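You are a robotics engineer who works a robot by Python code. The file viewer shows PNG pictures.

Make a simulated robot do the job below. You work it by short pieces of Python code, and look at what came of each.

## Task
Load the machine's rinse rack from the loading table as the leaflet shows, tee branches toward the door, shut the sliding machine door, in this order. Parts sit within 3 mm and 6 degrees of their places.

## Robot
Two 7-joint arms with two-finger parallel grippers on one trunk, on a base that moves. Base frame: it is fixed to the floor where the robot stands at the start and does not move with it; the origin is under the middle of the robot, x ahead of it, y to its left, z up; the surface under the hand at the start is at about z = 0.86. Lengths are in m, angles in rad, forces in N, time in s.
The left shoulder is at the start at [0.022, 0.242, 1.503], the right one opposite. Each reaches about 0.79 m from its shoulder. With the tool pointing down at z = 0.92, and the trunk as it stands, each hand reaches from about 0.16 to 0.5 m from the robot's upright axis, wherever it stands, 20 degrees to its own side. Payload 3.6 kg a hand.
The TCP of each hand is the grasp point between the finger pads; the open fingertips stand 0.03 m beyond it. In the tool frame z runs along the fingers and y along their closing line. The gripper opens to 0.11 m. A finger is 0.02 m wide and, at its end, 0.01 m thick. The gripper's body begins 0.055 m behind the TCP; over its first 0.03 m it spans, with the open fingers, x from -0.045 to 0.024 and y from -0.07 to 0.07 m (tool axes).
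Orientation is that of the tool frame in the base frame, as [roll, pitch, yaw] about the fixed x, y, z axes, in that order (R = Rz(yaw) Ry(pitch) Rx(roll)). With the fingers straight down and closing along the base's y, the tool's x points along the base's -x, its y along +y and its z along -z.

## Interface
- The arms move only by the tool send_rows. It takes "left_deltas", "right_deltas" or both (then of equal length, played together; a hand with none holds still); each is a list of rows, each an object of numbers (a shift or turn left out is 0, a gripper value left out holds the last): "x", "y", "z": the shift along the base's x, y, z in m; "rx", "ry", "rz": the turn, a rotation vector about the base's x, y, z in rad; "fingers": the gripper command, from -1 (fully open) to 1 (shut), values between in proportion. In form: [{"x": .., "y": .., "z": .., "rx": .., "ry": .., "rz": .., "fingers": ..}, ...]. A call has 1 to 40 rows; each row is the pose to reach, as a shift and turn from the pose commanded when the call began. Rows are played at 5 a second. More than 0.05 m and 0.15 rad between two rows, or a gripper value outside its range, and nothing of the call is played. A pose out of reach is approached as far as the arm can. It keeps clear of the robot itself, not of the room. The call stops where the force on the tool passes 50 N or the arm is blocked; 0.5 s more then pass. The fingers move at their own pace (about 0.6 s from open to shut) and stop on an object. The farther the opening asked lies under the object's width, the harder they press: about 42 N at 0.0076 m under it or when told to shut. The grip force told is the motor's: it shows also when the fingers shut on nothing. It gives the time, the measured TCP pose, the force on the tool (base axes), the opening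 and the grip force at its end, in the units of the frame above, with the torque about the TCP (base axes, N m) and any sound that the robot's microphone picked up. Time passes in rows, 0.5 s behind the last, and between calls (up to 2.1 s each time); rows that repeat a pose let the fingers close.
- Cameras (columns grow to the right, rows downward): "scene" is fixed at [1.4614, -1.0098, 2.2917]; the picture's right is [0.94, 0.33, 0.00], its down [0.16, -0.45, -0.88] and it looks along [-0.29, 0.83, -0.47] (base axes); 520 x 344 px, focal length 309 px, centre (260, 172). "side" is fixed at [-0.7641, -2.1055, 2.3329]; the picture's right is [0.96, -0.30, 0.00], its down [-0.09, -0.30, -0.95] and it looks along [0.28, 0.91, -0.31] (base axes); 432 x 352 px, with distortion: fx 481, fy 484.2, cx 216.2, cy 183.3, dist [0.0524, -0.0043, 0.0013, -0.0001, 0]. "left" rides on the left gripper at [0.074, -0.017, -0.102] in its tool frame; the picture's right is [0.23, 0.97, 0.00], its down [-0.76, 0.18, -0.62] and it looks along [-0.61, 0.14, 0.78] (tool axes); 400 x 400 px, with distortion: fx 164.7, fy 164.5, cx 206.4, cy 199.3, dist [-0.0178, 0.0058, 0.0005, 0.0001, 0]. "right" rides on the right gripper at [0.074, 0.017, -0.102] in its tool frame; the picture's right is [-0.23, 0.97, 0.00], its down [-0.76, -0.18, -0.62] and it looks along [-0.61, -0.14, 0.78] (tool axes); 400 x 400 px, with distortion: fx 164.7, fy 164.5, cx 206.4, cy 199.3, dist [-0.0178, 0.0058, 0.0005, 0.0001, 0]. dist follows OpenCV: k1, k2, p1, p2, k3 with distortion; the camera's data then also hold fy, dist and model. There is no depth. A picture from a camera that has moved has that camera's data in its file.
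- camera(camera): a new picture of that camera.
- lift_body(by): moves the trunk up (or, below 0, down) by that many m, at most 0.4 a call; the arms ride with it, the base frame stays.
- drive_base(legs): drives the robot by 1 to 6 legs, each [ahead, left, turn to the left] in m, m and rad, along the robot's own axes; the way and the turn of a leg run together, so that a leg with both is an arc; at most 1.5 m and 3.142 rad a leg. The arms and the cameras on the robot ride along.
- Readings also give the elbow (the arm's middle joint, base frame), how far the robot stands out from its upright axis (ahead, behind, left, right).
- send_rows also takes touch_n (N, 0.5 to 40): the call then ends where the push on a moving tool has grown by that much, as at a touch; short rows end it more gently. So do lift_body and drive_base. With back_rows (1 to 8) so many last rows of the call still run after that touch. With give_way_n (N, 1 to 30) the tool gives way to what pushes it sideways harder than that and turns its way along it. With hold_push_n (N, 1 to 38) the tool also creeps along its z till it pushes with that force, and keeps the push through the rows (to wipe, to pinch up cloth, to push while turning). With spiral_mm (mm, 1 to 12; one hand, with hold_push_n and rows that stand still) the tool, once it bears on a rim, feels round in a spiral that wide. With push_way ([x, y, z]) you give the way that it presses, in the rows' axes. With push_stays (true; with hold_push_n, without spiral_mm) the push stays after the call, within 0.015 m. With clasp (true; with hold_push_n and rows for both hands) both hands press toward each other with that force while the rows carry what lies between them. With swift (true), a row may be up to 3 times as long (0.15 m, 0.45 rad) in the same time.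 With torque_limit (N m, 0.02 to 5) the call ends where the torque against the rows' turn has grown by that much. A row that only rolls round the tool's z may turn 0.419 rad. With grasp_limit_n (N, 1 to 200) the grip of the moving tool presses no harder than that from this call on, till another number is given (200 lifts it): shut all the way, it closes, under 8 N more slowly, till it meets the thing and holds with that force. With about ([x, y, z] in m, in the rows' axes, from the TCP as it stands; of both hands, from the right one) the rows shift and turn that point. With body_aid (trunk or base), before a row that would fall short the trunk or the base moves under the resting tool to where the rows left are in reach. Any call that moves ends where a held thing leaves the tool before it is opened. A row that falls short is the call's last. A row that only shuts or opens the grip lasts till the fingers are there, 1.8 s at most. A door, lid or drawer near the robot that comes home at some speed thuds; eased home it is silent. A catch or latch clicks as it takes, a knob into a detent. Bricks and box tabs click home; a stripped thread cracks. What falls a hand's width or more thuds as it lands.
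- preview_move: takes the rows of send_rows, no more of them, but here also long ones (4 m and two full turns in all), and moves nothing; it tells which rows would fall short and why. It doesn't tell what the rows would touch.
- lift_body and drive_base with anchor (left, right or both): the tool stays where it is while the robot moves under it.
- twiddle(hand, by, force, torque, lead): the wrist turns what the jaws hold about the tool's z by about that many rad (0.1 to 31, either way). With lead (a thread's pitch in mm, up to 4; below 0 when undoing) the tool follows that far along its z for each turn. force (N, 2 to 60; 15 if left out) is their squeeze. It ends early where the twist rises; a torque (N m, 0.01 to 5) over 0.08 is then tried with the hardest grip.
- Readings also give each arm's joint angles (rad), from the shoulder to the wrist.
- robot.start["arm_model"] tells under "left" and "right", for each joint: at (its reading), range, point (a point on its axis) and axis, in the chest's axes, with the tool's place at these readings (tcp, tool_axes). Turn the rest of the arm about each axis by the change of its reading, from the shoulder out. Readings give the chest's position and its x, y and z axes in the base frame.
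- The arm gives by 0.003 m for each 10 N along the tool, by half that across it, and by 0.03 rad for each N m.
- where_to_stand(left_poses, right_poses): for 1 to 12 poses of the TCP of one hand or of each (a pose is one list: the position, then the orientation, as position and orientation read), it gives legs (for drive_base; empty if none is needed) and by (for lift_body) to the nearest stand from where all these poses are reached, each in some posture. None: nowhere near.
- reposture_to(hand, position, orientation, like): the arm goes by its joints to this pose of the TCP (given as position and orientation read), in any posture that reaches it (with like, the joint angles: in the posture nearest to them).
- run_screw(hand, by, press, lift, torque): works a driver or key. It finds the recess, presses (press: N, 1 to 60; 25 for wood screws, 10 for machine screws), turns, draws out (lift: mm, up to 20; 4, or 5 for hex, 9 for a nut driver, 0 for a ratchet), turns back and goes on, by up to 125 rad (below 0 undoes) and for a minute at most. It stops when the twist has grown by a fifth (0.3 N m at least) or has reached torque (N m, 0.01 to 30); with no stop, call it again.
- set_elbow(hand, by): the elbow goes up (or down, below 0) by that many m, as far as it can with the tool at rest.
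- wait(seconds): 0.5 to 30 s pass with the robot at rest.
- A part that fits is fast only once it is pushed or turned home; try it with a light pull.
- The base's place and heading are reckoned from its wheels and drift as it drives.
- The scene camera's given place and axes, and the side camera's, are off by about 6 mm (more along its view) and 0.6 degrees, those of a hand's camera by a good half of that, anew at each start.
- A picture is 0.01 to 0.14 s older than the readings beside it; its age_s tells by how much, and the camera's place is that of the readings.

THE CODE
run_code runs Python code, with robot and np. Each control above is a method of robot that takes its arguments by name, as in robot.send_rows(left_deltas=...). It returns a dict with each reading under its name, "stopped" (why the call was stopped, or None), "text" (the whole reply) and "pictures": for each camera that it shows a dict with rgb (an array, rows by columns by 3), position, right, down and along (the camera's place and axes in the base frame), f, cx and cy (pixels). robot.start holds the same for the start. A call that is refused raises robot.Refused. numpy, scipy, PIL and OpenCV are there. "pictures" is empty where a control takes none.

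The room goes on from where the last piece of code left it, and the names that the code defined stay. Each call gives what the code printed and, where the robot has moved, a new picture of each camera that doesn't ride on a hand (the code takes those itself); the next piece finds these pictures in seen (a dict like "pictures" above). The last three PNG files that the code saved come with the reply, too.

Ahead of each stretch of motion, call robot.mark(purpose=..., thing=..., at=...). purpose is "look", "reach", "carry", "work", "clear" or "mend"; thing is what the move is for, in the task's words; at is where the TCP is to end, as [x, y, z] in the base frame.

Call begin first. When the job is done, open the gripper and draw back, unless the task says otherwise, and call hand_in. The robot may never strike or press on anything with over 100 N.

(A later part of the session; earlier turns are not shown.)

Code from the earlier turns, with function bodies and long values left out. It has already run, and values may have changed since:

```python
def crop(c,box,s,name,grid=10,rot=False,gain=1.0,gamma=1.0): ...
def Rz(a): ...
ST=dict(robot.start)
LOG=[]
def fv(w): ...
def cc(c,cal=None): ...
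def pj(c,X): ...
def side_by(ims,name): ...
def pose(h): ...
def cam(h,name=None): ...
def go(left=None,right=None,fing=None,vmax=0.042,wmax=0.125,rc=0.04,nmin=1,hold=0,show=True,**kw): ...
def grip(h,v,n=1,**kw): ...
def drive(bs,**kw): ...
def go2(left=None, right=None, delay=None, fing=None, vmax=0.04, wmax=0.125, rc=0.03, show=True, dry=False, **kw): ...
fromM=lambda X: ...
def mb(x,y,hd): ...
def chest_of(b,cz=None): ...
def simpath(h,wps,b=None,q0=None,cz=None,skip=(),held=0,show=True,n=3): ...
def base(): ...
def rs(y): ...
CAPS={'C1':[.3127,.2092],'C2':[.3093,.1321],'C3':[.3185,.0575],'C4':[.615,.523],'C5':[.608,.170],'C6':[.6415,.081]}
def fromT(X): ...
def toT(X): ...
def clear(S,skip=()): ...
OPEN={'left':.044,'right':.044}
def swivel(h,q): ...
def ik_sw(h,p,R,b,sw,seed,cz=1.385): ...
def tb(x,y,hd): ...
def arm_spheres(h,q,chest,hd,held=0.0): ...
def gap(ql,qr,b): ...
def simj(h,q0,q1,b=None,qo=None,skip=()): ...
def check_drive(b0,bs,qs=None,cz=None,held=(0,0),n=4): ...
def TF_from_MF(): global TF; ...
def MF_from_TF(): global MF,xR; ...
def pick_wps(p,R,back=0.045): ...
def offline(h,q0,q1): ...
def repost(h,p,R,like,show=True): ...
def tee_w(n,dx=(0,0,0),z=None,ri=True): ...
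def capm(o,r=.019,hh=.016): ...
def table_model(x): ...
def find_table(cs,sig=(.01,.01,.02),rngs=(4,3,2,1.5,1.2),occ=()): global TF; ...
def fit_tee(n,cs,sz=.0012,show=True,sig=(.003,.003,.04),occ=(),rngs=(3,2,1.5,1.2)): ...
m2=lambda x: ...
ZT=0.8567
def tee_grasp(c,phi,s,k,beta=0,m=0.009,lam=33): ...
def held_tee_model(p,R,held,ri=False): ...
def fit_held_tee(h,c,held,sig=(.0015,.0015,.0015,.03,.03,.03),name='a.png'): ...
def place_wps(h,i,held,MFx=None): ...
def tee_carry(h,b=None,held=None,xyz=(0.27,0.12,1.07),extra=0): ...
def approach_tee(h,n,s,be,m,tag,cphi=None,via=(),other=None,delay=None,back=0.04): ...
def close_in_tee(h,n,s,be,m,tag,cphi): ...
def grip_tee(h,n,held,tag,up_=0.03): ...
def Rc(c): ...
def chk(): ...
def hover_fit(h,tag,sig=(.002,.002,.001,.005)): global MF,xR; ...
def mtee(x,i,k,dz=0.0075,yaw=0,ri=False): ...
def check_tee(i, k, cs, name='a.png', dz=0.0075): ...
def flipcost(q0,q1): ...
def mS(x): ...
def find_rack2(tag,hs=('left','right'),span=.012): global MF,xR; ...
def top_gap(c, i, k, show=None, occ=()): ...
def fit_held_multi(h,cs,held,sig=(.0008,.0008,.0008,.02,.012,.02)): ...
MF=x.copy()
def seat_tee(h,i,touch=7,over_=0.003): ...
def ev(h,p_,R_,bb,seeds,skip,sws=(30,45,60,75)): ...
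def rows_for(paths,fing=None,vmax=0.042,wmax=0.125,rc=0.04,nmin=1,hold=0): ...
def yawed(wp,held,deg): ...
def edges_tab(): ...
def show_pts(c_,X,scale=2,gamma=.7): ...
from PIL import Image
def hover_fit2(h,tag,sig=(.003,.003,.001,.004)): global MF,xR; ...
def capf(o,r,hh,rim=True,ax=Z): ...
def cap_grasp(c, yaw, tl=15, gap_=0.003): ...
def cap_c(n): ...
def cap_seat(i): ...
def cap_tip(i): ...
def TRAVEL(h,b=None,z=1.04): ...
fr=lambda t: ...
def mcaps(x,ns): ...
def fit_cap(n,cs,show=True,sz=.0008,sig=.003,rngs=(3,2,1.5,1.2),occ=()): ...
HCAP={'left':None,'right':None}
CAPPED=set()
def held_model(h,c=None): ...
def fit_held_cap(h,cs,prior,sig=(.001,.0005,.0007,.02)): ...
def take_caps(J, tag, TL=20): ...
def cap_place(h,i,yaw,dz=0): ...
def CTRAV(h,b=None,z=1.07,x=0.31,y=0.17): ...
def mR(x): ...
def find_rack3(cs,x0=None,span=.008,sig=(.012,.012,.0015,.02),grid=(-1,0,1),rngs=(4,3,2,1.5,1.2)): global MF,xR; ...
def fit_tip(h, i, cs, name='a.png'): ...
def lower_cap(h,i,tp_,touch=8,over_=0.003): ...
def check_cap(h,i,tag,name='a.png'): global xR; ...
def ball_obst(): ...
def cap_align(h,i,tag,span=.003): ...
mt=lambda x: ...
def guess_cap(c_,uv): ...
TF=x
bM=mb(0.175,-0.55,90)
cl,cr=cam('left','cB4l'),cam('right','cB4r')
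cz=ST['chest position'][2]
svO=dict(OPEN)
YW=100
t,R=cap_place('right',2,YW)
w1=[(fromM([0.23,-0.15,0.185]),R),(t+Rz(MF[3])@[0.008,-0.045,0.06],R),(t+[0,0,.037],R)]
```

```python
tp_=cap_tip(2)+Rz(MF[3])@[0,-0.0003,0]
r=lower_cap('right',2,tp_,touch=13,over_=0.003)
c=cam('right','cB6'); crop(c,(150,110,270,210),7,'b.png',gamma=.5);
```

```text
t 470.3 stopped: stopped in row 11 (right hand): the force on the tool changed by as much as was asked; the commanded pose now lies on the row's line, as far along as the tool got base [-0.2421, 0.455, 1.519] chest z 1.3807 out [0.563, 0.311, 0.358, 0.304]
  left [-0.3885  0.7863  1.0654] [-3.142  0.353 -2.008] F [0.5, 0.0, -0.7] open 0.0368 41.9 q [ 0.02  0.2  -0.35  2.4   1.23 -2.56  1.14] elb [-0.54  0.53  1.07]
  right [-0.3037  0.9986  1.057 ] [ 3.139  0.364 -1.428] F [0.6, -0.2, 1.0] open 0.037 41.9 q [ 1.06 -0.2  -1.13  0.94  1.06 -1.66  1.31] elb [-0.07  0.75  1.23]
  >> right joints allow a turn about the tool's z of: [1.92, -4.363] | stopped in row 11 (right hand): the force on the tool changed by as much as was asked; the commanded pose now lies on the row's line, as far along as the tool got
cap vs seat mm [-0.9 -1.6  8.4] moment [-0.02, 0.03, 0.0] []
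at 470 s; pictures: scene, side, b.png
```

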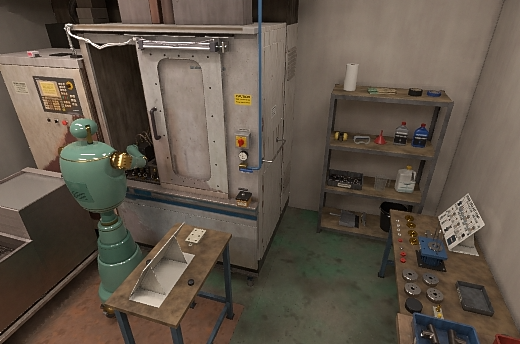

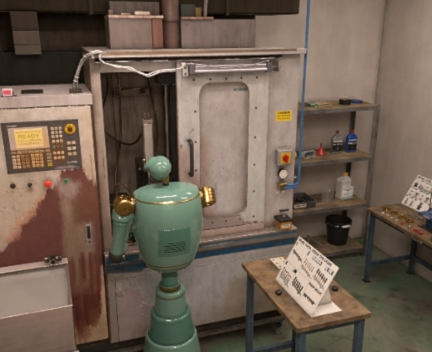

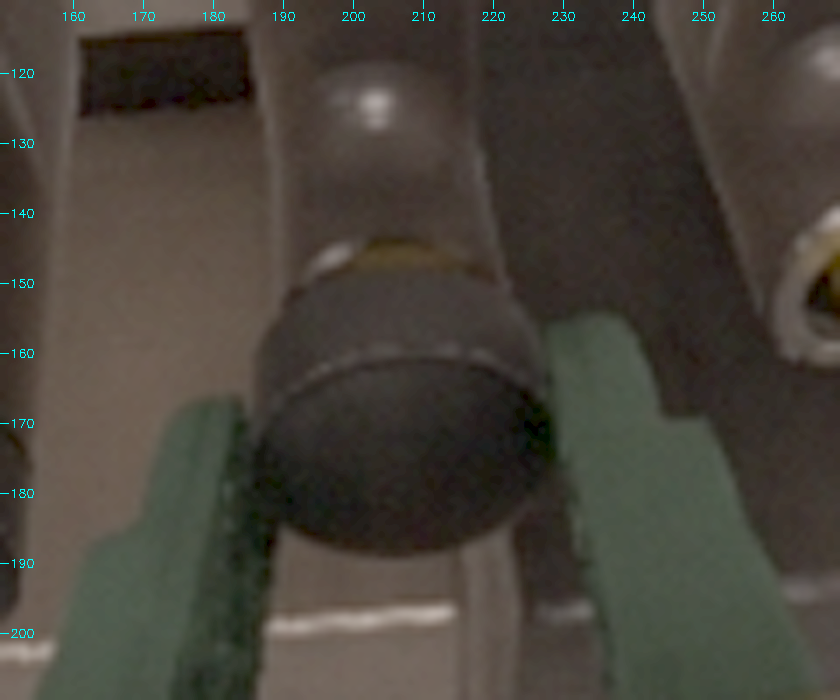

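```python
MF0=MF.copy(); find_rack3([c],grid=(0,),sig=(.002,.002,.001,.004),rngs=(2,1.5,1.2))
hc,_=fit_held_cap('right',[c],HCAP['right'],sig=(.0004,.0003,.0004,.02)); p,R=pose('right')
print('cap vs seat',Rz(-MF[3])@(p+R@hc[0]-cap_seat(2))*1000,R@hc[1]); print(LOG[-1]['text'])
```

```text
[(528, array([-0.8, -0.1, -1.3, -2.1]))]
rack [-0.4407  1.0127  0.9261 -0.0279] base [ 0.2131 -0.5442]
fit n,med px [(34, 0.19)]
right cap in hand [ 4.9 -0.4 37.2] shift [0.1 0.  0. ] tilt -1.1 sd [0.2 0.2 0.3 8.6]
cap vs seat [-0.0627 -1.459   9.6203] [ 0.0046 -0.026   0.9997]
clock: 470.3
left_position: [-0.3885, 0.7863, 1.0654]
left_orientation: [-3.142, 0.353, -2.008]
left_ft_force: [0.5, 0.0, -0.7]
left_moment: [0.02, 0.01, 0.0]
left_opening: 0.0368
left_grip_force: 41.9
left_joint angles: [0.019, 0.204, -0.347, 2.403, 1.232, -2.562, 1.145]
left_elbow: [-0.5382, 0.5261, 1.0701]
right_position: [-0.3037, 0.9986, 1.057]
right_orientation: [3.139, 0.364, -1.428]
right_ft_force: [0.6, -0.2, 1.0]
right_moment: [-0.02, 0.03, 0.0]
right_opening: 0.037
right_grip_force: 41.9
right_joint angles: [1.056, -0.195, -1.129, 0.942, 1.063, -1.658, 1.306]
right_elbow: [-0.0707, 0.7451, 1.2326]
right joints allow a turn about the tool's z of: [1.92, -4.363]
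trunk travel left (down, up): [-0.491, 0.272]
robot x, y, heading: [-0.2421, 0.455, 1.519]
stands out: [0.563, 0.311, 0.358, 0.304]
chest position: [-0.2426, 0.4677, 1.3807]
chest axes: [[0.0515, 0.9982, -0.031], [-0.9987, 0.0516, -0.0002], [0.0014, 0.031, 0.9995]]
stopped in row 11 (right hand): the force on the tool changed by as much as was asked; the commanded pose now lies on the row's line, as far along as the tool got
at 470 s; pictures: a.png
```

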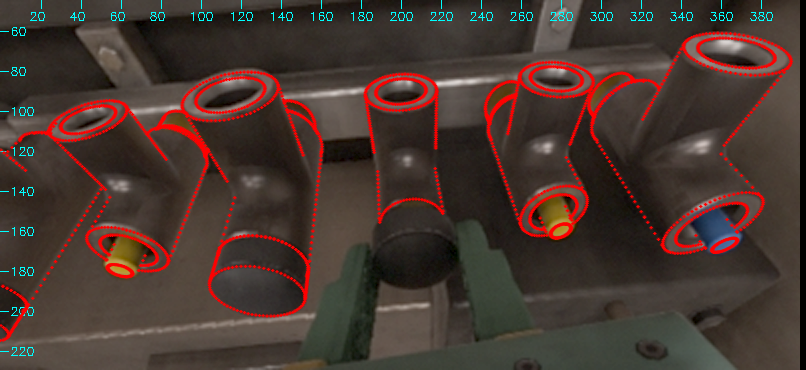

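```python
robot.mark(purpose='mend',thing='cap',at=list(cap_place('right',2,100)[0]))
p,R=pose('right'); d_=Rz(MF[3])@np.array([0,0.002,0])
r=go(right=[(p+d_+[0,0,0.0005],R),(p+d_-[0,0,0.0115],R)],vmax=0.002,rc=0.0005,touch_n=13)
p,R=pose('right'); print('cap vs seat',Rz(-MF[3])@(p+R@HCAP['right'][0]-cap_seat(2))*1000,r['right_moment'])
c=cam('right','cB7'); crop(c,(150,110,270,210),7,'b.png',gamma=.5);
```

```text
t 472.5 stopped: None base [-0.2422, 0.4551, 1.519] chest z 1.3808 out [0.564, 0.311, 0.358, 0.304]
  left [-0.3886  0.786   1.0655] [ 3.14   0.353 -2.008] F [0.0, 0.3, -0.6] open 0.0368 42.4 q [ 0.02  0.2  -0.35  2.4   1.23 -2.56  1.14] elb [-0.54  0.53  1.07]
  right [-0.3033  1.0008  1.0477] [ 3.137  0.364 -1.428] F [-2.4, -1.3, 4.2] open 0.037 42.1 q [ 1.05 -0.2  -1.13  0.91  1.04 -1.61  1.28] elb [-0.08  0.74  1.23]
  >> right joints allow a turn about the tool's z of: [1.92, -4.363]
cap vs seat [ 0.0902  0.3562 -0.6314] [-0.05, 0.06, 0.03]
at 472 s; pictures: scene, side, b.png
```

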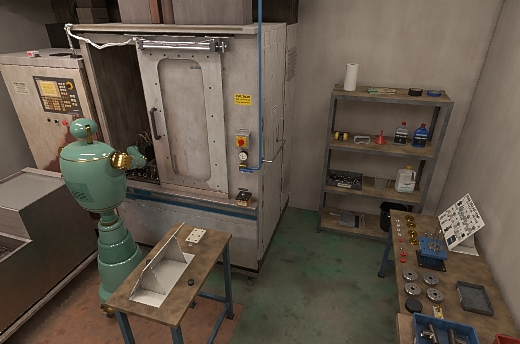

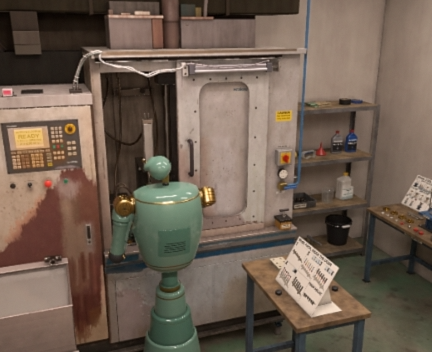

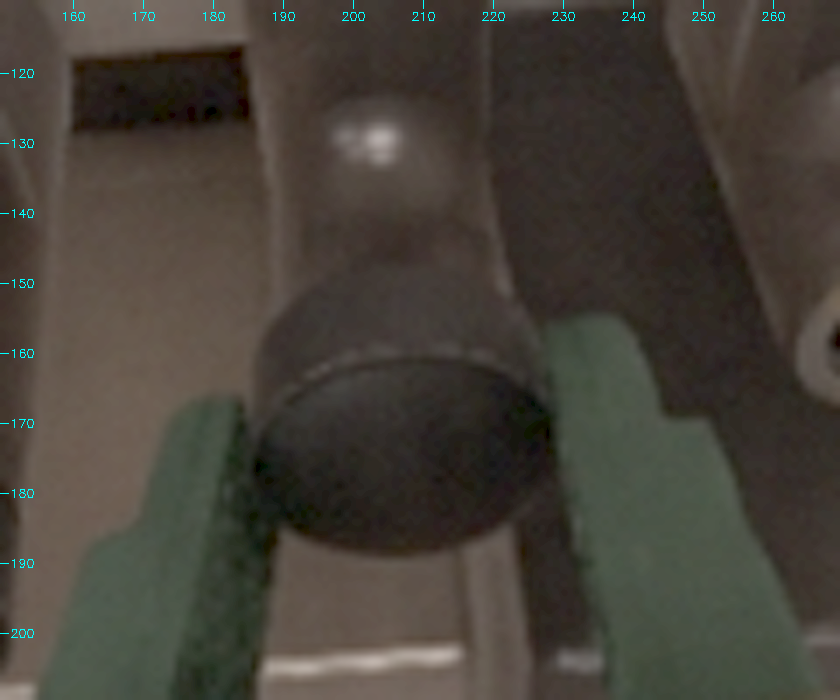

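```python
robot.mark(purpose='clear',thing='cap',at=list(CTRAV('right')[0]))
r=grip('right',fv(0.046)); OPEN['right']=r['right_opening']; HCAP['right']=None; CAPPED.add(2)
check_cap('right',2,'cB8')
b=base(); p,R=pose('right'); pe,Re=CTRAV('right',z=1.055,x=0.31,y=0.2)
wr=[(p+[0,-0.003,.05],R),(fromM([0.185,-0.10,0.185]),R),(fromM([0.28,-0.2,0.165]),Re),(pe,Re)]
simpath('right',wr,n=5)
YW=80; t,R=cap_place('left',4,YW); wl=[(fromM([0.17,-0.15,0.19]),R),(t+Rz(MF[3])@[-0.015,-0.045,0.062],R),(t+[0,0,0.037],R)]
simpath('left',wl+[(t,R)],n=5,skip=('noz5','tee5'))
for dl in(8,10): go2(left=wl,right=wr,delay={'left':dl},dry=True,vmax=0.034,rc=0.02)
```

```text
t 473.4 stopped: None base [-0.2421, 0.4551, 1.519] chest z 1.3808 out [0.566, 0.311, 0.358, 0.305]
  left [-0.3884  0.7865  1.0654] [-3.142  0.353 -2.008] F [-0.4, 0.2, 0.1] open 0.0368 42.1 q [ 0.02  0.2  -0.35  2.4   1.23 -2.56  1.14] elb [-0.54  0.53  1.07]
  right [-0.3031  1.0022  1.0492] [ 3.137  0.361 -1.427] F [0.7, 0.1, -0.2] open 0.046 0.1 q [ 1.05 -0.21 -1.13  0.91  1.04 -1.62  1.28] elb [-0.08  0.74  1.23]
  >> right joints allow a turn about the tool's z of: [1.92, -4.363]
fit n,med px [(65, 0.16)]
cap 2 vs seat mm [-0.4 -0.1  0.1] tilt deg [0.5 0.9] sd [0.1 0.4 0.4]
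right q [ 0.41  0.93 -0.87  2.42  1.23 -1.84  1.35] err 0.0 lim 0.09 elb [0.24 0.56 1.2 ] [(0.015, 'fing', 'cap4', 0.06), (0.034, 'fing', 'blk1', 0.06), (0.048, 'fing', 'blk3', 0.06), (0.053, 'body', 'door', 0.82), (0.053, 'fing', 'plate', 0.06)]
left q [ 0.9  -0.14 -0.9   1.06  0.9  -1.76  1.25] err 0.0001 lim 0.05 elb [-0.4   0.74  1.2 ] [(0.015, 'fing', 'cap4', 1.0), (0.039, 'fing', 'blk3', 1.0), (0.053, 'fing', 'plate', 1.0), (0.082, 'wrist', 'door', 1.0), (0.107, 'fing', 'sill', 0.07)]
20 rows; arm gap (np.float64(0.056), 4) every row is in reach
22 rows; arm gap (np.float64(0.056), 4) every row is in reach
at 473 s; pictures: scene, side, a.png
```

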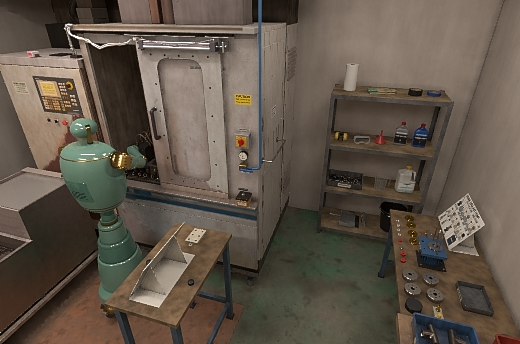

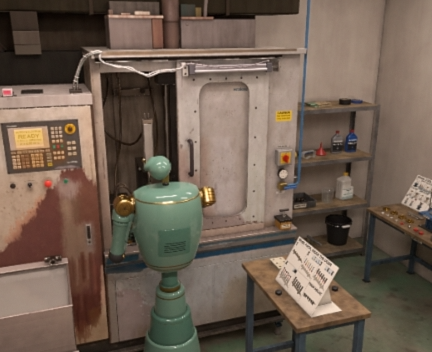

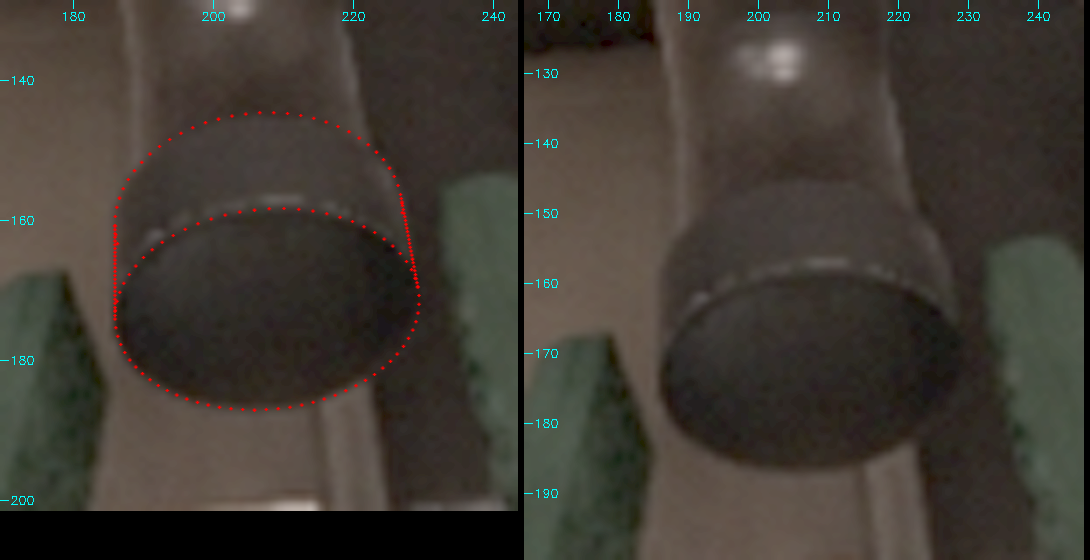

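```python
wl=[(fromM([0.17,-0.15,0.19]),R),(t+Rz(MF[3])@[-0.008,-0.04,0.064],R),(t+[0,0,0.05],R),(t+[0,0,0.021],R)]
q_,em,o=simpath('left',wl,n=4); assert o[0][0]>0.012
robot.mark(purpose='carry',thing='cap',at=list(t))
go2(left=wl,right=wr,delay={'left':8},vmax={'left':0.03,'right':0.034},rc=0.018)
tp_=cap_align('left',4,'cB9')
```

```text
left q [ 0.92 -0.14 -0.87  1.11  0.94 -1.85  1.28] err 0.0001 lim 0.03 elb [-0.4   0.75  1.2 ] [(0.019, 'fing', 'noz5', 1.0), (0.024, 'fing', 'cap4', 0.93), (0.043, 'fing', 'blk3', 1.0), (0.053, 'fing', 'plate', 1.0)]
t 480.0 stopped: None base [-0.2422, 0.4551, 1.519] chest z 1.3806 out [0.567, 0.311, 0.301, 0.557]
  left [-0.1703  0.9968  1.0612] [-3.139  0.359 -1.772] F [-1.2, -0.9, -0.3] open 0.0368 41.5 q [ 1.01 -0.09 -1.06  1.09  1.07 -1.76  1.35] elb [-0.42  0.76  1.21]
  right [-0.0247  0.762   1.0533] [ 3.139  0.35  -1.242] F [0.1, 0.1, 0.9] open 0.046 0.0 q [ 0.43  0.96 -0.91  2.41  1.2  -1.78  1.34] elb [0.25 0.56 1.2 ]
  >> left joints allow a turn about the tool's z of: [4.363, -1.92] | right joints allow a turn about the tool's z of: [2.269, -4.538]
swivel 47 [(0.08, 'door', 'wrist'), (0.116, 'hose', 'body'), (0.116, 'jambL', 'upper')]
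[(412, array([-0.6, -1.2,  0.1,  0.9])), (412, array([-0.6, -0.9, -0.4, -1.6])), (410, array([ 0.3, -1.2,  0.4, -2.7])), (406, array([ 0.4, -1.1,  0.4, -3.3]))]
rack [-0.4413  1.0115  0.9262 -0.027 ] base [ 0.2137 -0.5429]
fit n,med px [(37, 0.18)]
left cap in hand [ 4.3  0.1 34.4] shift [-0.  -0.1 -0. ] tilt -0.0 sd [0.2 0.2 0.2 4.6]
fit n,med px [(6, 0.17)]
tip off mm [ 0.4 -0.1 -0. ] sd [0.2 0.8 0.4]
cap vs tip [0.2222 0.7604 4.7831] [0.0027 0.0024 1.    ]
at 480 s; pictures: scene, side, b.png, a.png
```

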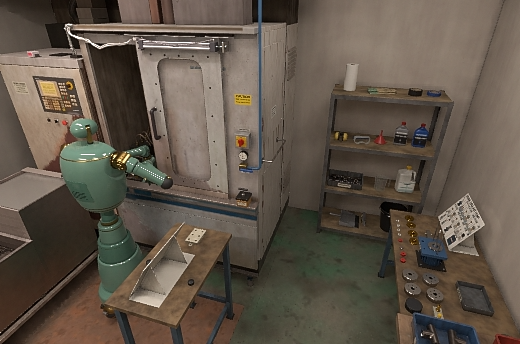

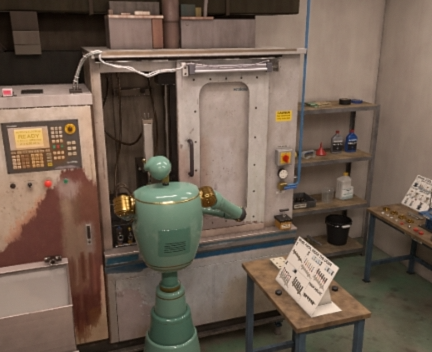

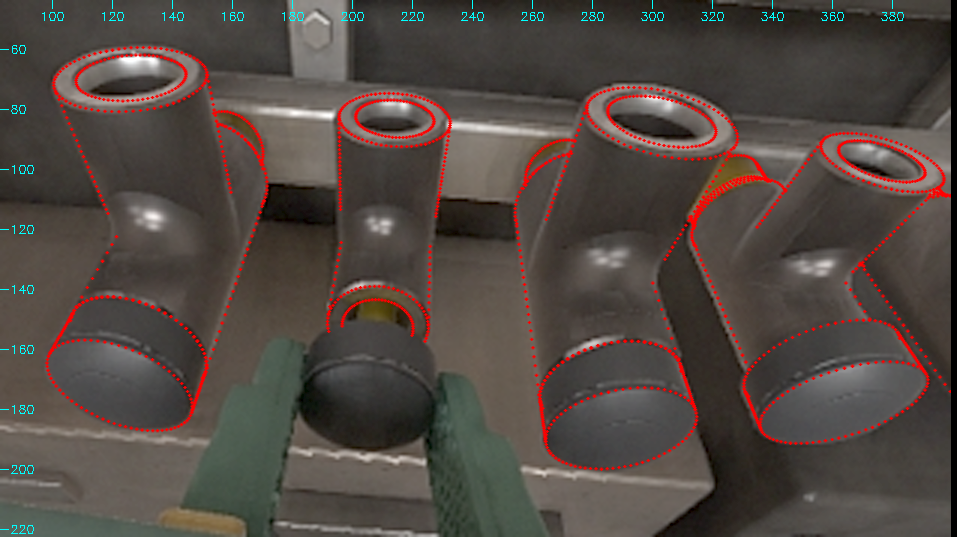

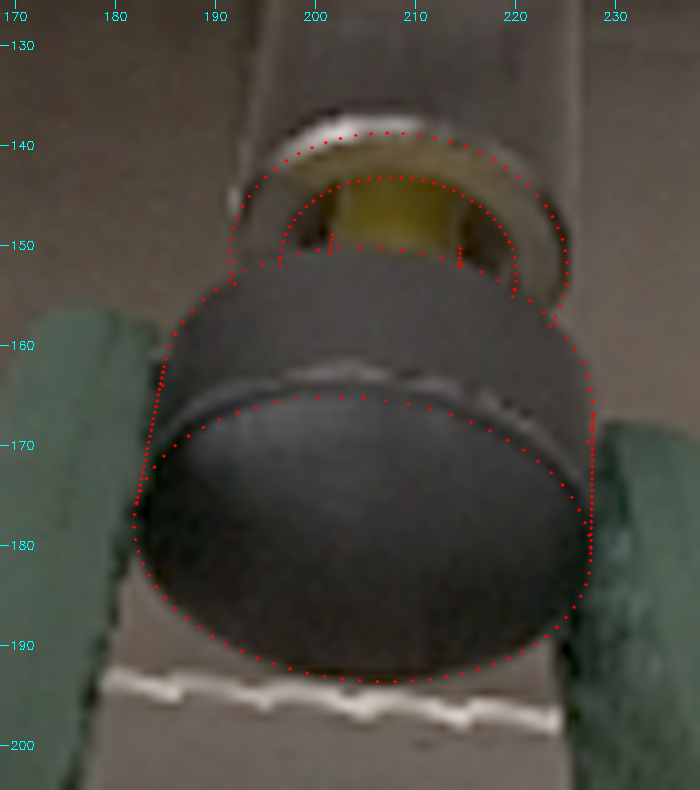

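```python
tp_=cap_tip(4)+Rz(MF[3])@[0.0003,0.0003,0]
r=lower_cap('left',4,tp_,touch=13,over_=0.003)
c=cam('left','cB10'); crop(c,(150,110,270,210),7,'b.png',gamma=.5);
```

```text
t 481.6 stopped: None base [-0.2422, 0.4551, 1.519] chest z 1.3807 out [0.566, 0.311, 0.3, 0.557]
  left [-0.1708  0.9965  1.0452] [-3.139  0.359 -1.772] F [-0.5, -0.8, 3.3] open 0.0368 41.9 q [ 0.99 -0.09 -1.07  1.06  1.03 -1.7   1.32] elb [-0.41  0.76  1.21]
  right [-0.0249  0.7615  1.0536] [ 3.14   0.35  -1.242] F [0.0, -0.1, 0.2] open 0.046 0.1 q [ 0.43  0.96 -0.91  2.41  1.2  -1.78  1.34] elb [0.25 0.56 1.2 ]
  >> left joints allow a turn about the tool's z of: [4.363, -1.92]
cap vs seat mm [-0.  -0.2 -0. ] moment [0.0, 0.06, 0.0] []
at 482 s; pictures: scene, side, b.png
```

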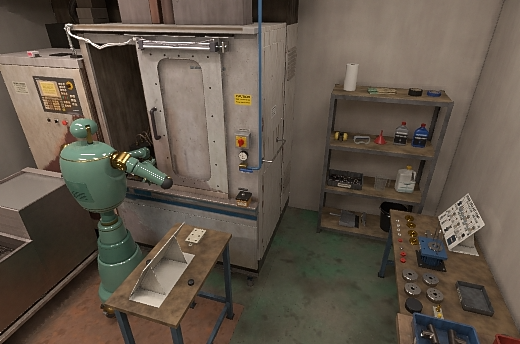

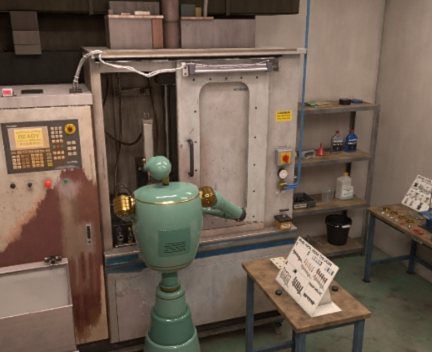

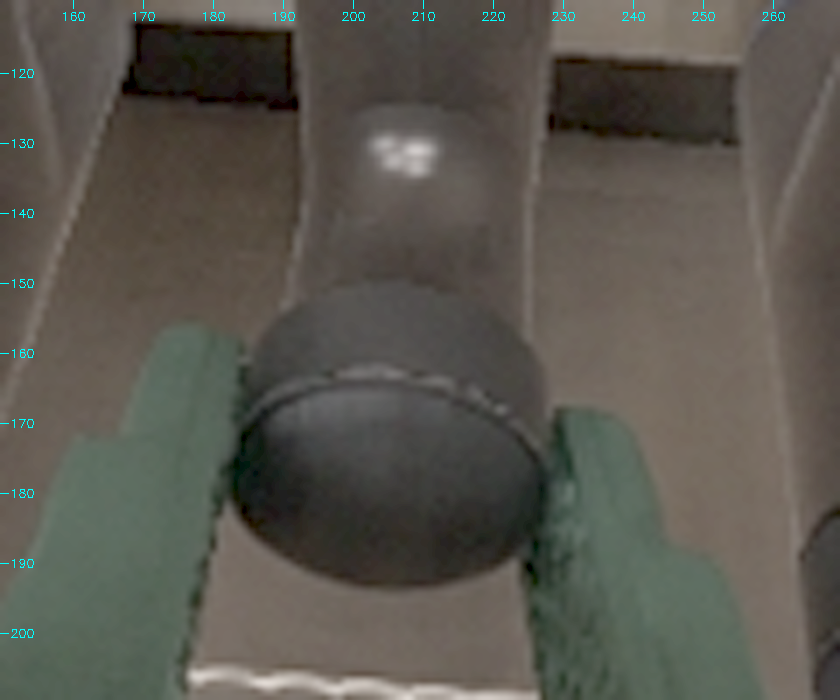

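```python
robot.mark(purpose='clear',thing='cap',at=list(CTRAV('left')[0]))
r=grip('left',fv(0.046)); OPEN['left']=r['left_opening']; HCAP['left']=None; CAPPED.add(4)
check_cap('left',4,'cB11')
TF_from_MF(); b=base(); p,R=pose('left'); pe,Re=CTRAV('left',z=1.055,x=0.315,y=0.16)
wl=[(p+[0,-0.003,.05],R),(fromM([0.245,-0.085,0.19]),R),(fromM([0.15,-0.18,0.175]),Re),(pe,Re)]
qL,em,o=simpath('left',wl,n=4); go2(left=wl,dry=True,vmax=0.036,rc=0.02)
qs={'left':qL,'right':ST['right_joint angles']}; bF=tb(1.06,-0.17,137)
check_drive(b,[tb(-0.16,-0.62,92),tb(1.0,-0.58,120),bF],qs,n=6)
pc_,Rc_,hc=cap_grasp(cap_c('C6'),np.degrees(bF[2])-12,20); simpath('left',[(pc_+[0.01,-.01,.075],Rc_),(pc_,Rc_)],b=bF,q0=qL,skip=('C6','table'),n=4)
for stand,yw in(((-0.09,-0.07,55),10),((-0.08,-0.12,65),20),((-0.1,0.0,45),15)):
    bb=tb(*stand); print(stand); check_drive(bF,[tb(1.0,-0.58,120),tb(-0.14,-0.66,88),bb,mb(0.09,-0.555,90)],qs,n=5)
    pc_,Rc_,hc=cap_grasp(cap_c('C2'),np.degrees(TF[2])+yw,20); simpath('right',[(pc_+[-0.012,0,.075],Rc_),(pc_,Rc_)],b=bb,skip=('C2','table'),n=4)
```

```text
t 482.2 stopped: None base [-0.2422, 0.4551, 1.519] chest z 1.3806 out [0.567, 0.311, 0.3, 0.557]
  left [-0.1703  0.9975  1.0429] [-3.141  0.359 -1.775] F [0.1, 0.1, 0.2] open 0.0459 0.1 q [ 0.99 -0.09 -1.07  1.05  1.03 -1.7   1.32] elb [-0.42  0.76  1.21]
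  right [-0.0248  0.7619  1.0533] [ 3.139  0.35  -1.242] F [0.0, 0.3, -0.6] open 0.046 0.1 q [ 0.43  0.96 -0.91  2.41  1.2  -1.78  1.34] elb [0.25 0.56 1.2 ]
  >> left joints allow a turn about the tool's z of: [4.363, -1.92]
fit n,med px [(64, 0.11)]
cap 4 vs seat mm [-0.2  0.3  0.3] tilt deg [ 2.1 -0.1] sd [0.1 0.4 0.3]
left q [ 0.41  0.74 -0.87  2.38  1.25 -2.04  1.44] err 0.0 lim 0.13 elb [-0.67  0.62  1.16] [(0.011, 'fing', 'cap5', 0.07), (0.022, 'fing', 'cap4', 0.13), (0.044, 'fing', 'blk3', 0.07), (0.053, 'fing', 'plate', 0.07)]
13 rows; arm gap (np.float64(0.116), 3) every row is in reach
drive [(0.071, 'R', 'body', 'door', 0.0), (0.085, 'B', 'base', 'leg4', 2.93), (0.088, 'B', 'base', 'sill', 0.0), (0.09, 'L', 'fing', 'sill', 0.0), (0.093, 'R', 'fing', 'sill', 0.0), (0.111, 'R', 'upper', 'gusA4', 0.57)]
left q [ 0.55  0.31 -0.97  1.38  0.79 -1.41  1.04] err 0.0 lim 0.22 elb [ 0.68 -0.29  1.12] [(0.092, 'body', 'gusA0', 1.0), (0.094, 'body', 'leaf8', 0.7)]
(-0.09, -0.07, 55)
drive [(0.044, 'L', 'body', 'cab', 4.0), (0.064, 'R', 'upper', 'gusA4', 3.21), (0.085, 'B', 'base', 'leg4', 0.0), (0.085, 'R', 'upper', 'leaf8', 3.14), (0.093, 'L', 'upper', 'tank', 4.0)]
right q [ 0.41  0.49 -0.97  1.65  0.83 -1.85  2.27] err 0.0 lim 0.12 elb [ 0.28 -0.15  1.12] [(0.034, 'fing', 'leaf0', 1.0), (0.075, 'fore', 'gusA4', 1.0)]
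(-0.08, -0.12, 65)
drive [(0.044, 'L', 'body', 'cab', 4.0), (0.061, 'R', 'upper', 'gusA4', 3.14), (0.061, 'R', 'upper', 'leaf8', 3.07), (0.085, 'B', 'base', 'leg2', 3.0), (0.085, 'B', 'base', 'leg4', 0.0)]
right q [ 0.38  0.57 -0.93  1.68  0.83 -1.79  2.2 ] err 0.0 lim 0.12 elb [ 0.31 -0.16  1.12] [(0.029, 'fing', 'leaf0', 1.0), (0.049, 'fore', 'gusA4', 1.0)]
(-0.1, 0.0, 45)
drive [(0.044, 'L', 'body', 'cab', 4.0), (0.075, 'R', 'upper', 'gusA4', 3.21), (0.085, 'B', 'base', 'leg4', 0.0), (0.093, 'L', 'upper', 'tank', 4.0), (0.095, 'R', 'fing', 'sill', 4.0)]
right q [ 0.38  0.53 -1.01  1.73  0.77 -1.75  2.03] err 0.0 lim 0.13 elb [ 0.25 -0.16  1.12] [(0.032, 'fing', 'leaf0', 1.0), (0.112, 'fore', 'gusA4', 0.33)]
at 482 s; pictures: scene, side, a.png
```

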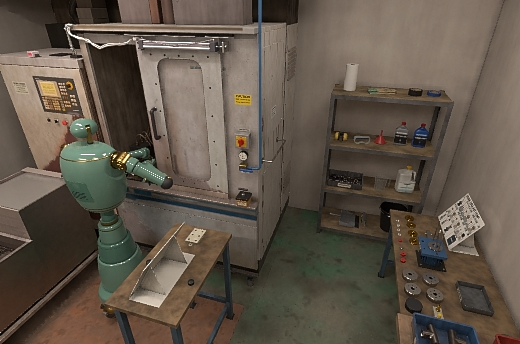

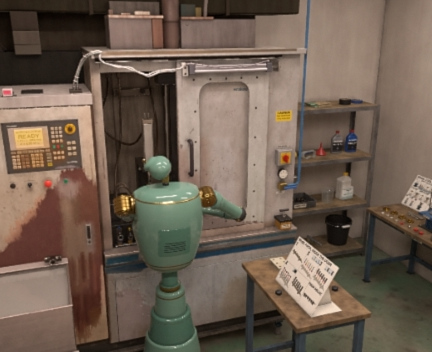

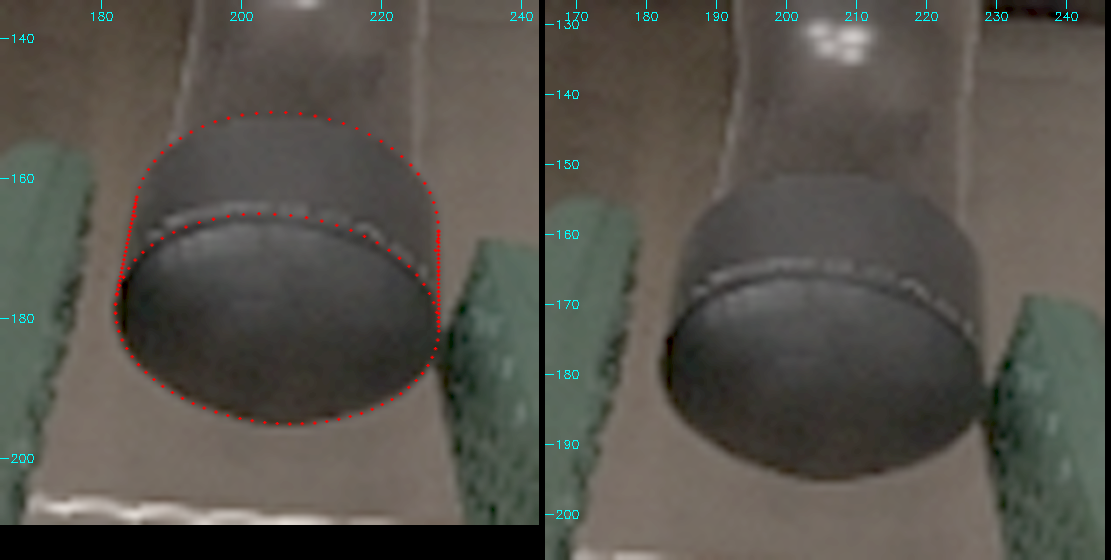

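```python
wl[0]=(p+[0,-0.003,.056],R); wl[1]=(fromM([0.255,-0.085,0.19]),R)
go2(left=wl,vmax=0.036,rc=0.018)
robot.mark(purpose='reach',thing='cap',at=list(cap_c('C6')+[0,0,.035]))
r=drive([tb(-0.16,-0.62,92),tb(1.03,-0.58,118)]); print(toT(np.r_[base()[:2],0]))
bF=tb(1.075,-0.15,138)
check_drive(base(),[bF],{h:ST[h+'_joint angles'] for h in('left','right')},n=4)
r=drive([bF]); print(toT(np.r_[base()[:2],0]))
cl,cr=cam('left','cCl'),cam('right','cCr')
X=np.vstack([edges_tab(),cap_c('C6')[None]+[0,0,.016]])
Image.fromarray(np.hstack([show_pts(cl,X),show_pts(cr,X)])).save('a.png'); print(pj(cc(cl),X[-1:]),pj(cc(cr),X[-1:]))
```

```text
t 485.2 stopped: None base [-0.2422, 0.4551, 1.519] chest z 1.3811 out [0.353, 0.311, 0.512, 0.557]
  left [-0.3866  0.787   1.0559] [-3.141  0.353 -2.009] F [0.0, 1.6, 0.9] open 0.0459 0.0 q [ 0.42  0.74 -0.88  2.38  1.23 -2.02  1.43] elb [-0.67  0.62  1.16]
  right [-0.0247  0.7617  1.0523] [ 3.139  0.35  -1.242] F [0.2, 0.7, 0.6] open 0.046 0.2 q [ 0.43  0.96 -0.91  2.41  1.2  -1.78  1.34] elb [0.25 0.55 1.2 ]
  >> left joints allow a turn about the tool's z of: [4.712, -2.094]
t 498.8 stopped: None base [0.9884, -0.615, 2.0] chest z 1.3784 out [0.353, 0.307, 0.51, 0.557]
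  left [ 0.7073 -0.3908  1.0514] [ 3.138  0.351 -1.527] F [-0.4, 0.0, -0.5] open 0.0459 0.1 q [ 0.42  0.74 -0.88  2.38  1.23 -2.02  1.44] elb [ 0.53 -0.67  1.16]
  right [ 1.0385 -0.245   1.0506] [ 3.141  0.345 -0.759] F [0.4, 0.0, 0.2] open 0.046 0.1 q [ 0.43  0.96 -0.91  2.41  1.21 -1.79  1.35] elb [ 1.37 -0.3   1.2 ]
[ 1.0248 -0.5802  0.    ]
drive [(0.1, 'B', 'base', 'leg4', 1.0), (0.156, 'L', 'body', 'leaf8', 1.0), (0.163, 'L', 'fing', 'gusA2', 1.0), (0.164, 'L', 'fing', 'table', 0.57)]
t 502.6 stopped: None base [1.0515, -0.1934, 2.348] chest z 1.378 out [0.352, 0.303, 0.511, 0.556]
  left [ 0.7135 -0.0763  1.0529] [-3.141  0.353 -1.183] F [0.4, -1.2, 1.3] open 0.0459 0.0 q [ 0.42  0.74 -0.88  2.38  1.23 -2.02  1.44] elb [ 0.64 -0.4   1.16]
  right [0.9767 0.1726 1.0505] [ 3.139  0.345 -0.413] F [0.0, -0.7, -0.1] open 0.046 0.0 q [ 0.43  0.96 -0.91  2.41  1.21 -1.79  1.35] elb [1.31 0.23 1.2 ]
[ 1.0672 -0.1558  0.    ]
[[205.232  164.7171]] [[316.7012 174.3216]]
at 503 s; pictures: scene, side, a.png
```

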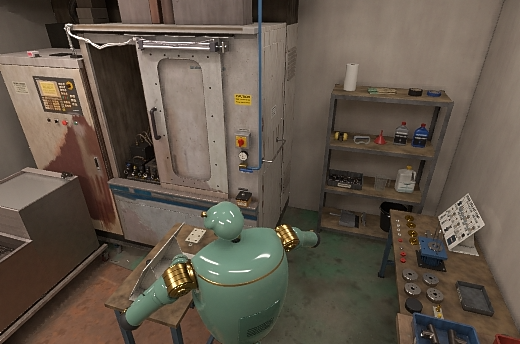

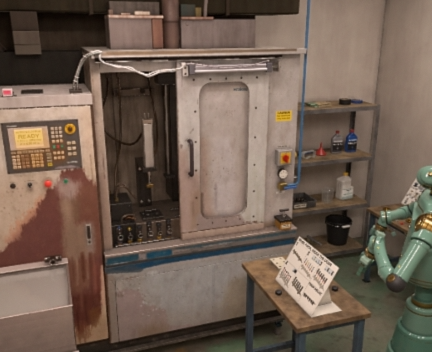

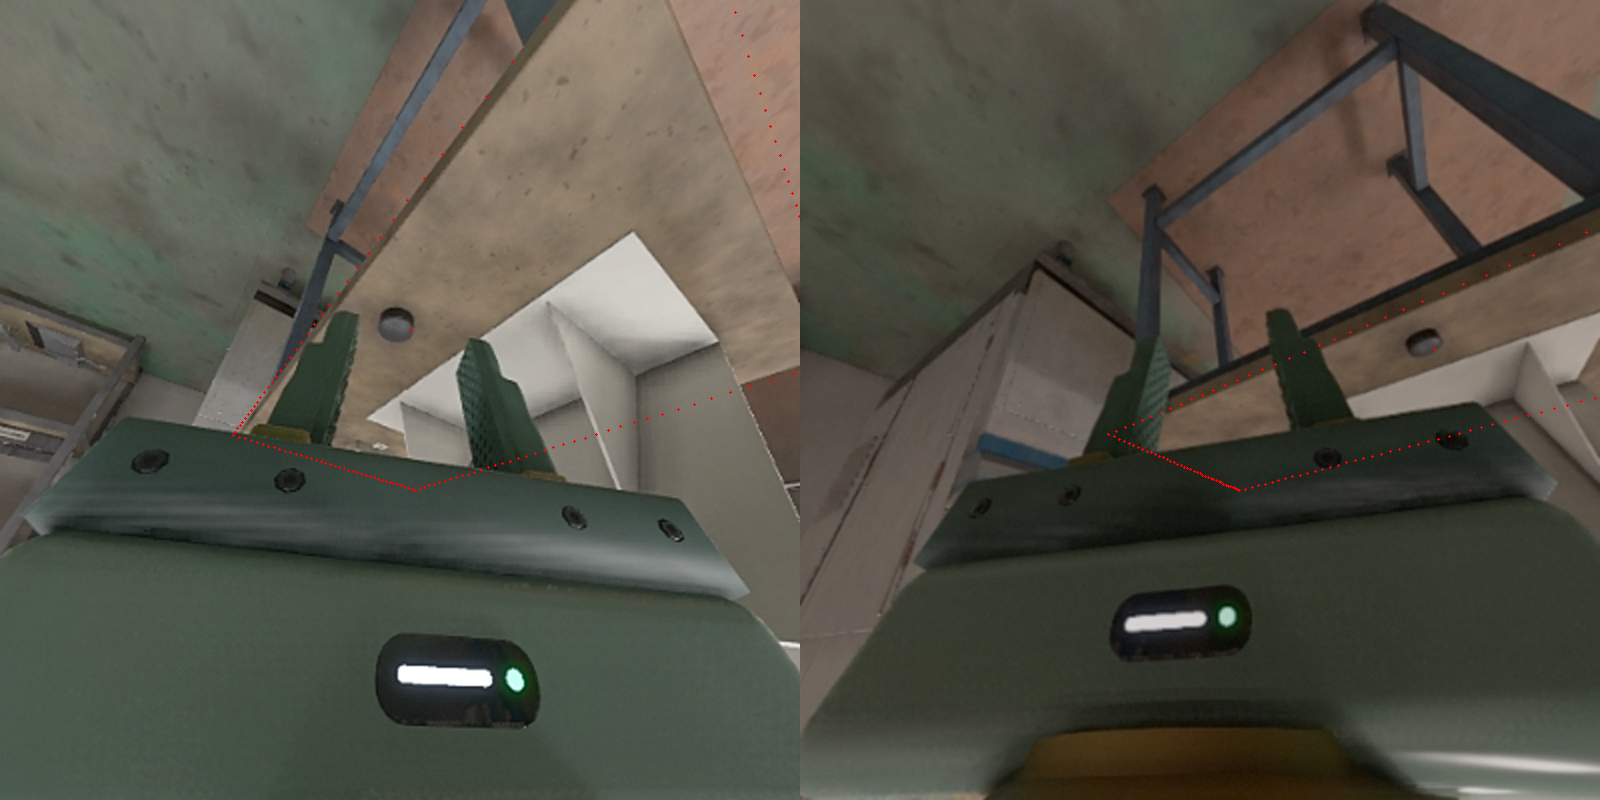

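```python
g6=guess_cap(cl,(197.5,162)); d_=g6-cap_c('C6'); print(d_,guess_cap(cr,(311,171.5))-cap_c('C6'))
keep=list(CAPS['C6']); CAPS['C6']=list(toT(g6)[:2]); x6,i6=fit_cap('C6',[cl],sig=.005,rngs=(4,3,2,1.5,1.2))
d_=x6-fromT([*keep,ZT]); TF[:2]+=d_[:2]; MF_from_TF(); CAPS['C6']=keep; print(cap_c('C6'),toT(np.r_[base()[:2],0]))
hd=np.degrees(base()[2]); G=cap_grasp(x6*[1,1,0]+[0,0,ZT],hd-15,20); W=[(G[0]+[0.008,-0.012,.075],G[1]),(G[0]+[0,0,.032],G[1])]
q_,em,o=simpath('left',W+[G[:2]],skip=('C6','table','leg4'),n=4); assert em<0.002 and o[0][0]>0.03
robot.mark(purpose='reach',thing='cap',at=list(G[0]))
go(left=W,fing={'left':fv(.05)},vmax=0.032,rc=0.02); OPEN['left']=.05
y6,i6=fit_cap('C6',[cam('left','cC1l')],sz=.0012); side_by(i6,'b.png')
assert np.linalg.norm(y6-x6)<0.004
take_caps({'left':('C6',y6,hd-15)},'cC2')
```

```text
[0.0144 0.0091 0.01  ] [0.0129 0.0093 0.01  ]
fit n,med px [(80, 0.14)]
C6 [0.6484 0.0732 0.8571] moved mm [-1.5  1.9  0.4] sd [0.39 0.71 0.73]
[0.6484 0.0732 0.8567] [ 1.0549 -0.1674  0.    ]
left q [ 0.55  0.32 -0.98  1.4   0.81 -1.41  1.  ] err 0.0 lim 0.23 elb [ 0.69 -0.28  1.12] [(0.09, 'body', 'leaf8', 0.7), (0.091, 'body', 'gusA0', 1.0)]
t 505.4 stopped: None base [1.0516, -0.1936, 2.348] chest z 1.378 out [0.494, 0.303, 0.4, 0.557]
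  left [0.6516 0.0662 0.9254] [-3.14   0.346 -1.057] F [-0.5, 1.5, -0.3] open 0.0496 0.1 q [ 0.57  0.34 -0.96  1.5   0.88 -1.53  1.06] elb [ 0.68 -0.28  1.13]
  right [0.9765 0.1728 1.0502] [ 3.139  0.345 -0.413] F [-0.1, 0.1, 0.4] open 0.046 0.0 q [ 0.43  0.96 -0.91  2.41  1.21 -1.79  1.35] elb [1.31 0.23 1.2 ]
  >> left joints allow a turn about the tool's z of: [4.712, -2.443]
fit n,med px [(79, 0.14)]
C6 [0.6483 0.0705 0.8567] moved mm [-0.  -2.7 -0. ] sd [0.21 0.28 0.45]
t 507.4 stopped: None base [1.0516, -0.1936, 2.348] chest z 1.378 out [0.492, 0.303, 0.396, 0.556]
  left [0.6519 0.0621 0.8932] [ 3.141  0.351 -1.062] F [-0.4, -0.1, 0.8] open 0.0496 0.0 q [ 0.55  0.33 -0.98  1.41  0.8  -1.4   1.  ] elb [ 0.69 -0.28  1.12]
  right [0.9765 0.1727 1.0503] [ 3.139  0.345 -0.413] F [0.7, 0.5, -0.1] open 0.046 0.0 q [ 0.43  0.96 -0.91  2.41  1.21 -1.79  1.35] elb [1.31 0.23 1.2 ]
  >> left joints allow a turn about the tool's z of: [4.712, -2.443]
fit n,med px [(76, 0.18)]
C6 [0.6486 0.0709 0.8571] moved mm [0.2 0.4 0.4] sd [0.22 0.31 0.34]
left cap in tool [ 3.3 -0.9 35.8] planned [ 3.6  0.  35.4]
{'left': (0.037, 41.9, [0.5, 0.3, 0.3])}
t 509.4 stopped: None base [1.0516, -0.1936, 2.348] chest z 1.378 out [0.49, 0.303, 0.402, 0.557]
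  left [0.6516 0.0626 0.922 ] [ 3.141  0.351 -1.062] F [-0.4, 0.0, -0.3] open 0.037 41.8 q [ 0.55  0.35 -0.95  1.51  0.86 -1.52  1.05] elb [ 0.68 -0.28  1.13]
  right [0.9765 0.1729 1.0502] [ 3.139  0.345 -0.413] F [0.9, -0.1, 0.8] open 0.046 0.0 q [ 0.43  0.96 -0.91  2.41  1.21 -1.79  1.35] elb [1.31 0.23 1.2 ]
  >> left joints allow a turn about the tool's z of: [4.887, -2.443]
fit n,med px [(40, 0.1), (41, 0.1)]
left cap in hand [ 3.3  0.1 35.4] shift [-0.1  0.1 -0.4] tilt 0.5 sd [0.2 0.1 0.4 5.9]
at 509 s; pictures: scene, side, b.png, a.png
```

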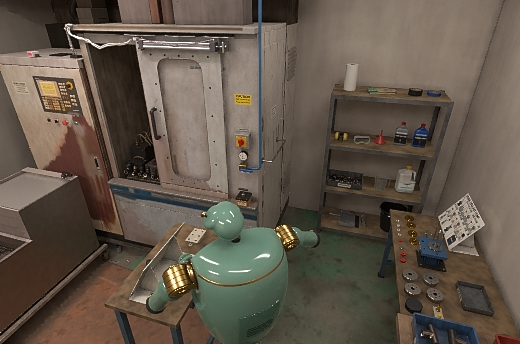

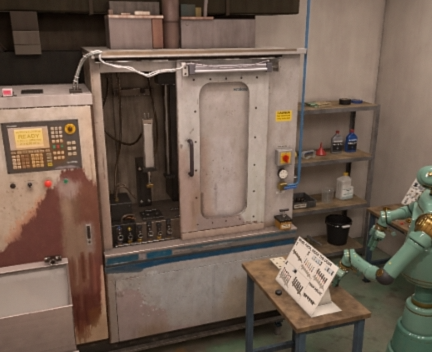

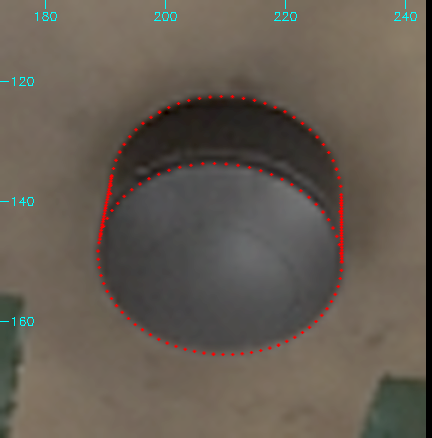

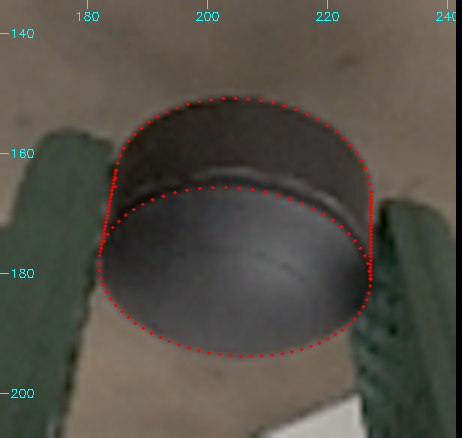

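```python
p,R=pose('left'); W=[(p+[0.008,-0.012,.055],R),CTRAV('left',z=1.055,x=0.305,y=0.13)]
q_,em,o=simpath('left',W,n=3); assert em<0.003
go(left=W,vmax=0.036,rc=0.03)
bG=tb(-0.115,0.0,42); st=[tb(1.02,-0.6,118),tb(-0.16,-0.68,86)]
check_drive(base(),st+[bG],{h:ST[h+'_joint angles'] for h in('left','right')},n=5)
robot.mark(purpose='reach',thing='cap',at=list(cap_c('C2')+[0,0,.035]))
r=drive(st); print(toT(np.r_[base()[:2],0]))
check_drive(base(),[bG],{h:ST[h+'_joint angles'] for h in('left','right')},n=4)
cl,cr=cam('left','cC3l'),cam('right','cC3r')
X=np.vstack([edges_tab(),cap_c('C2')[None]+[0,0,.016]]+[np.linspace(fromT([x_,y_,0]),fromT([x_,y_,.83]),12) for x_,y_ in((.295,.5),(.31,-.16))])
Image.fromarray(np.hstack([show_pts(cl,X),show_pts(cr,X)])).save('a.png')
```

```text
left q [ 0.41  0.62 -0.91  2.39  1.26 -2.19  1.56] err 0.0 lim 0.12 elb [ 0.66 -0.37  1.13] [(0.057, 'fing', 'table', 0.11), (0.089, 'body', 'leaf8', 0.22), (0.102, 'body', 'gusA1', 0.11)]
t 511.7 stopped: None base [1.0516, -0.1936, 2.348] chest z 1.3777 out [0.346, 0.303, 0.481, 0.557]
  left [ 0.7431 -0.0617  1.0561] [-3.139  0.347 -1.174] F [-0.7, -0.5, -1.2] open 0.037 42.2 q [ 0.43  0.63 -0.93  2.38  1.25 -2.17  1.56] elb [ 0.66 -0.38  1.14]
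  right [0.9765 0.1729 1.0502] [ 3.139  0.345 -0.413] F [0.1, 0.4, 0.7] open 0.046 0.0 q [ 0.43  0.96 -0.91  2.41  1.21 -1.79  1.35] elb [1.31 0.23 1.2 ]
  >> left joints allow a turn about the tool's z of: [4.887, -2.094]
drive [(0.08, 'B', 'base', 'leg4', 0.0), (0.127, 'R', 'fing', 'leaf2', 3.0), (0.129, 'R', 'body', 'gusA4', 3.0), (0.141, 'B', 'base', 'leg2', 3.0), (0.162, 'R', 'fing', 'table', 2.86)]
t 521.7 stopped: None base [-0.2034, -0.6338, 1.447] chest z 1.3795 out [0.344, 0.313, 0.479, 0.554]
  left [-0.2937 -0.3084  1.0581] [ 3.139  0.349 -2.072] F [-1.0, 0.3, -0.1] open 0.037 42.5 q [ 0.44  0.62 -0.92  2.35  1.26 -2.15  1.53] elb [-0.59 -0.43  1.14]
  right [ 0.0364 -0.3449  1.0524] [ 3.141  0.348 -1.309] F [-0.1, 0.6, 0.4] open 0.046 0.1 q [ 0.45  0.94 -0.91  2.37  1.22 -1.78  1.32] elb [ 0.29 -0.56  1.2 ]
[-0.172  -0.6825  0.    ]
drive [(0.121, 'R', 'fing', 'leaf2', 1.0), (0.125, 'R', 'body', 'gusA4', 1.0), (0.141, 'B', 'base', 'leg2', 1.0), (0.161, 'R', 'fing', 'table', 0.86)]
at 522 s; pictures: scene, side, a.png
```

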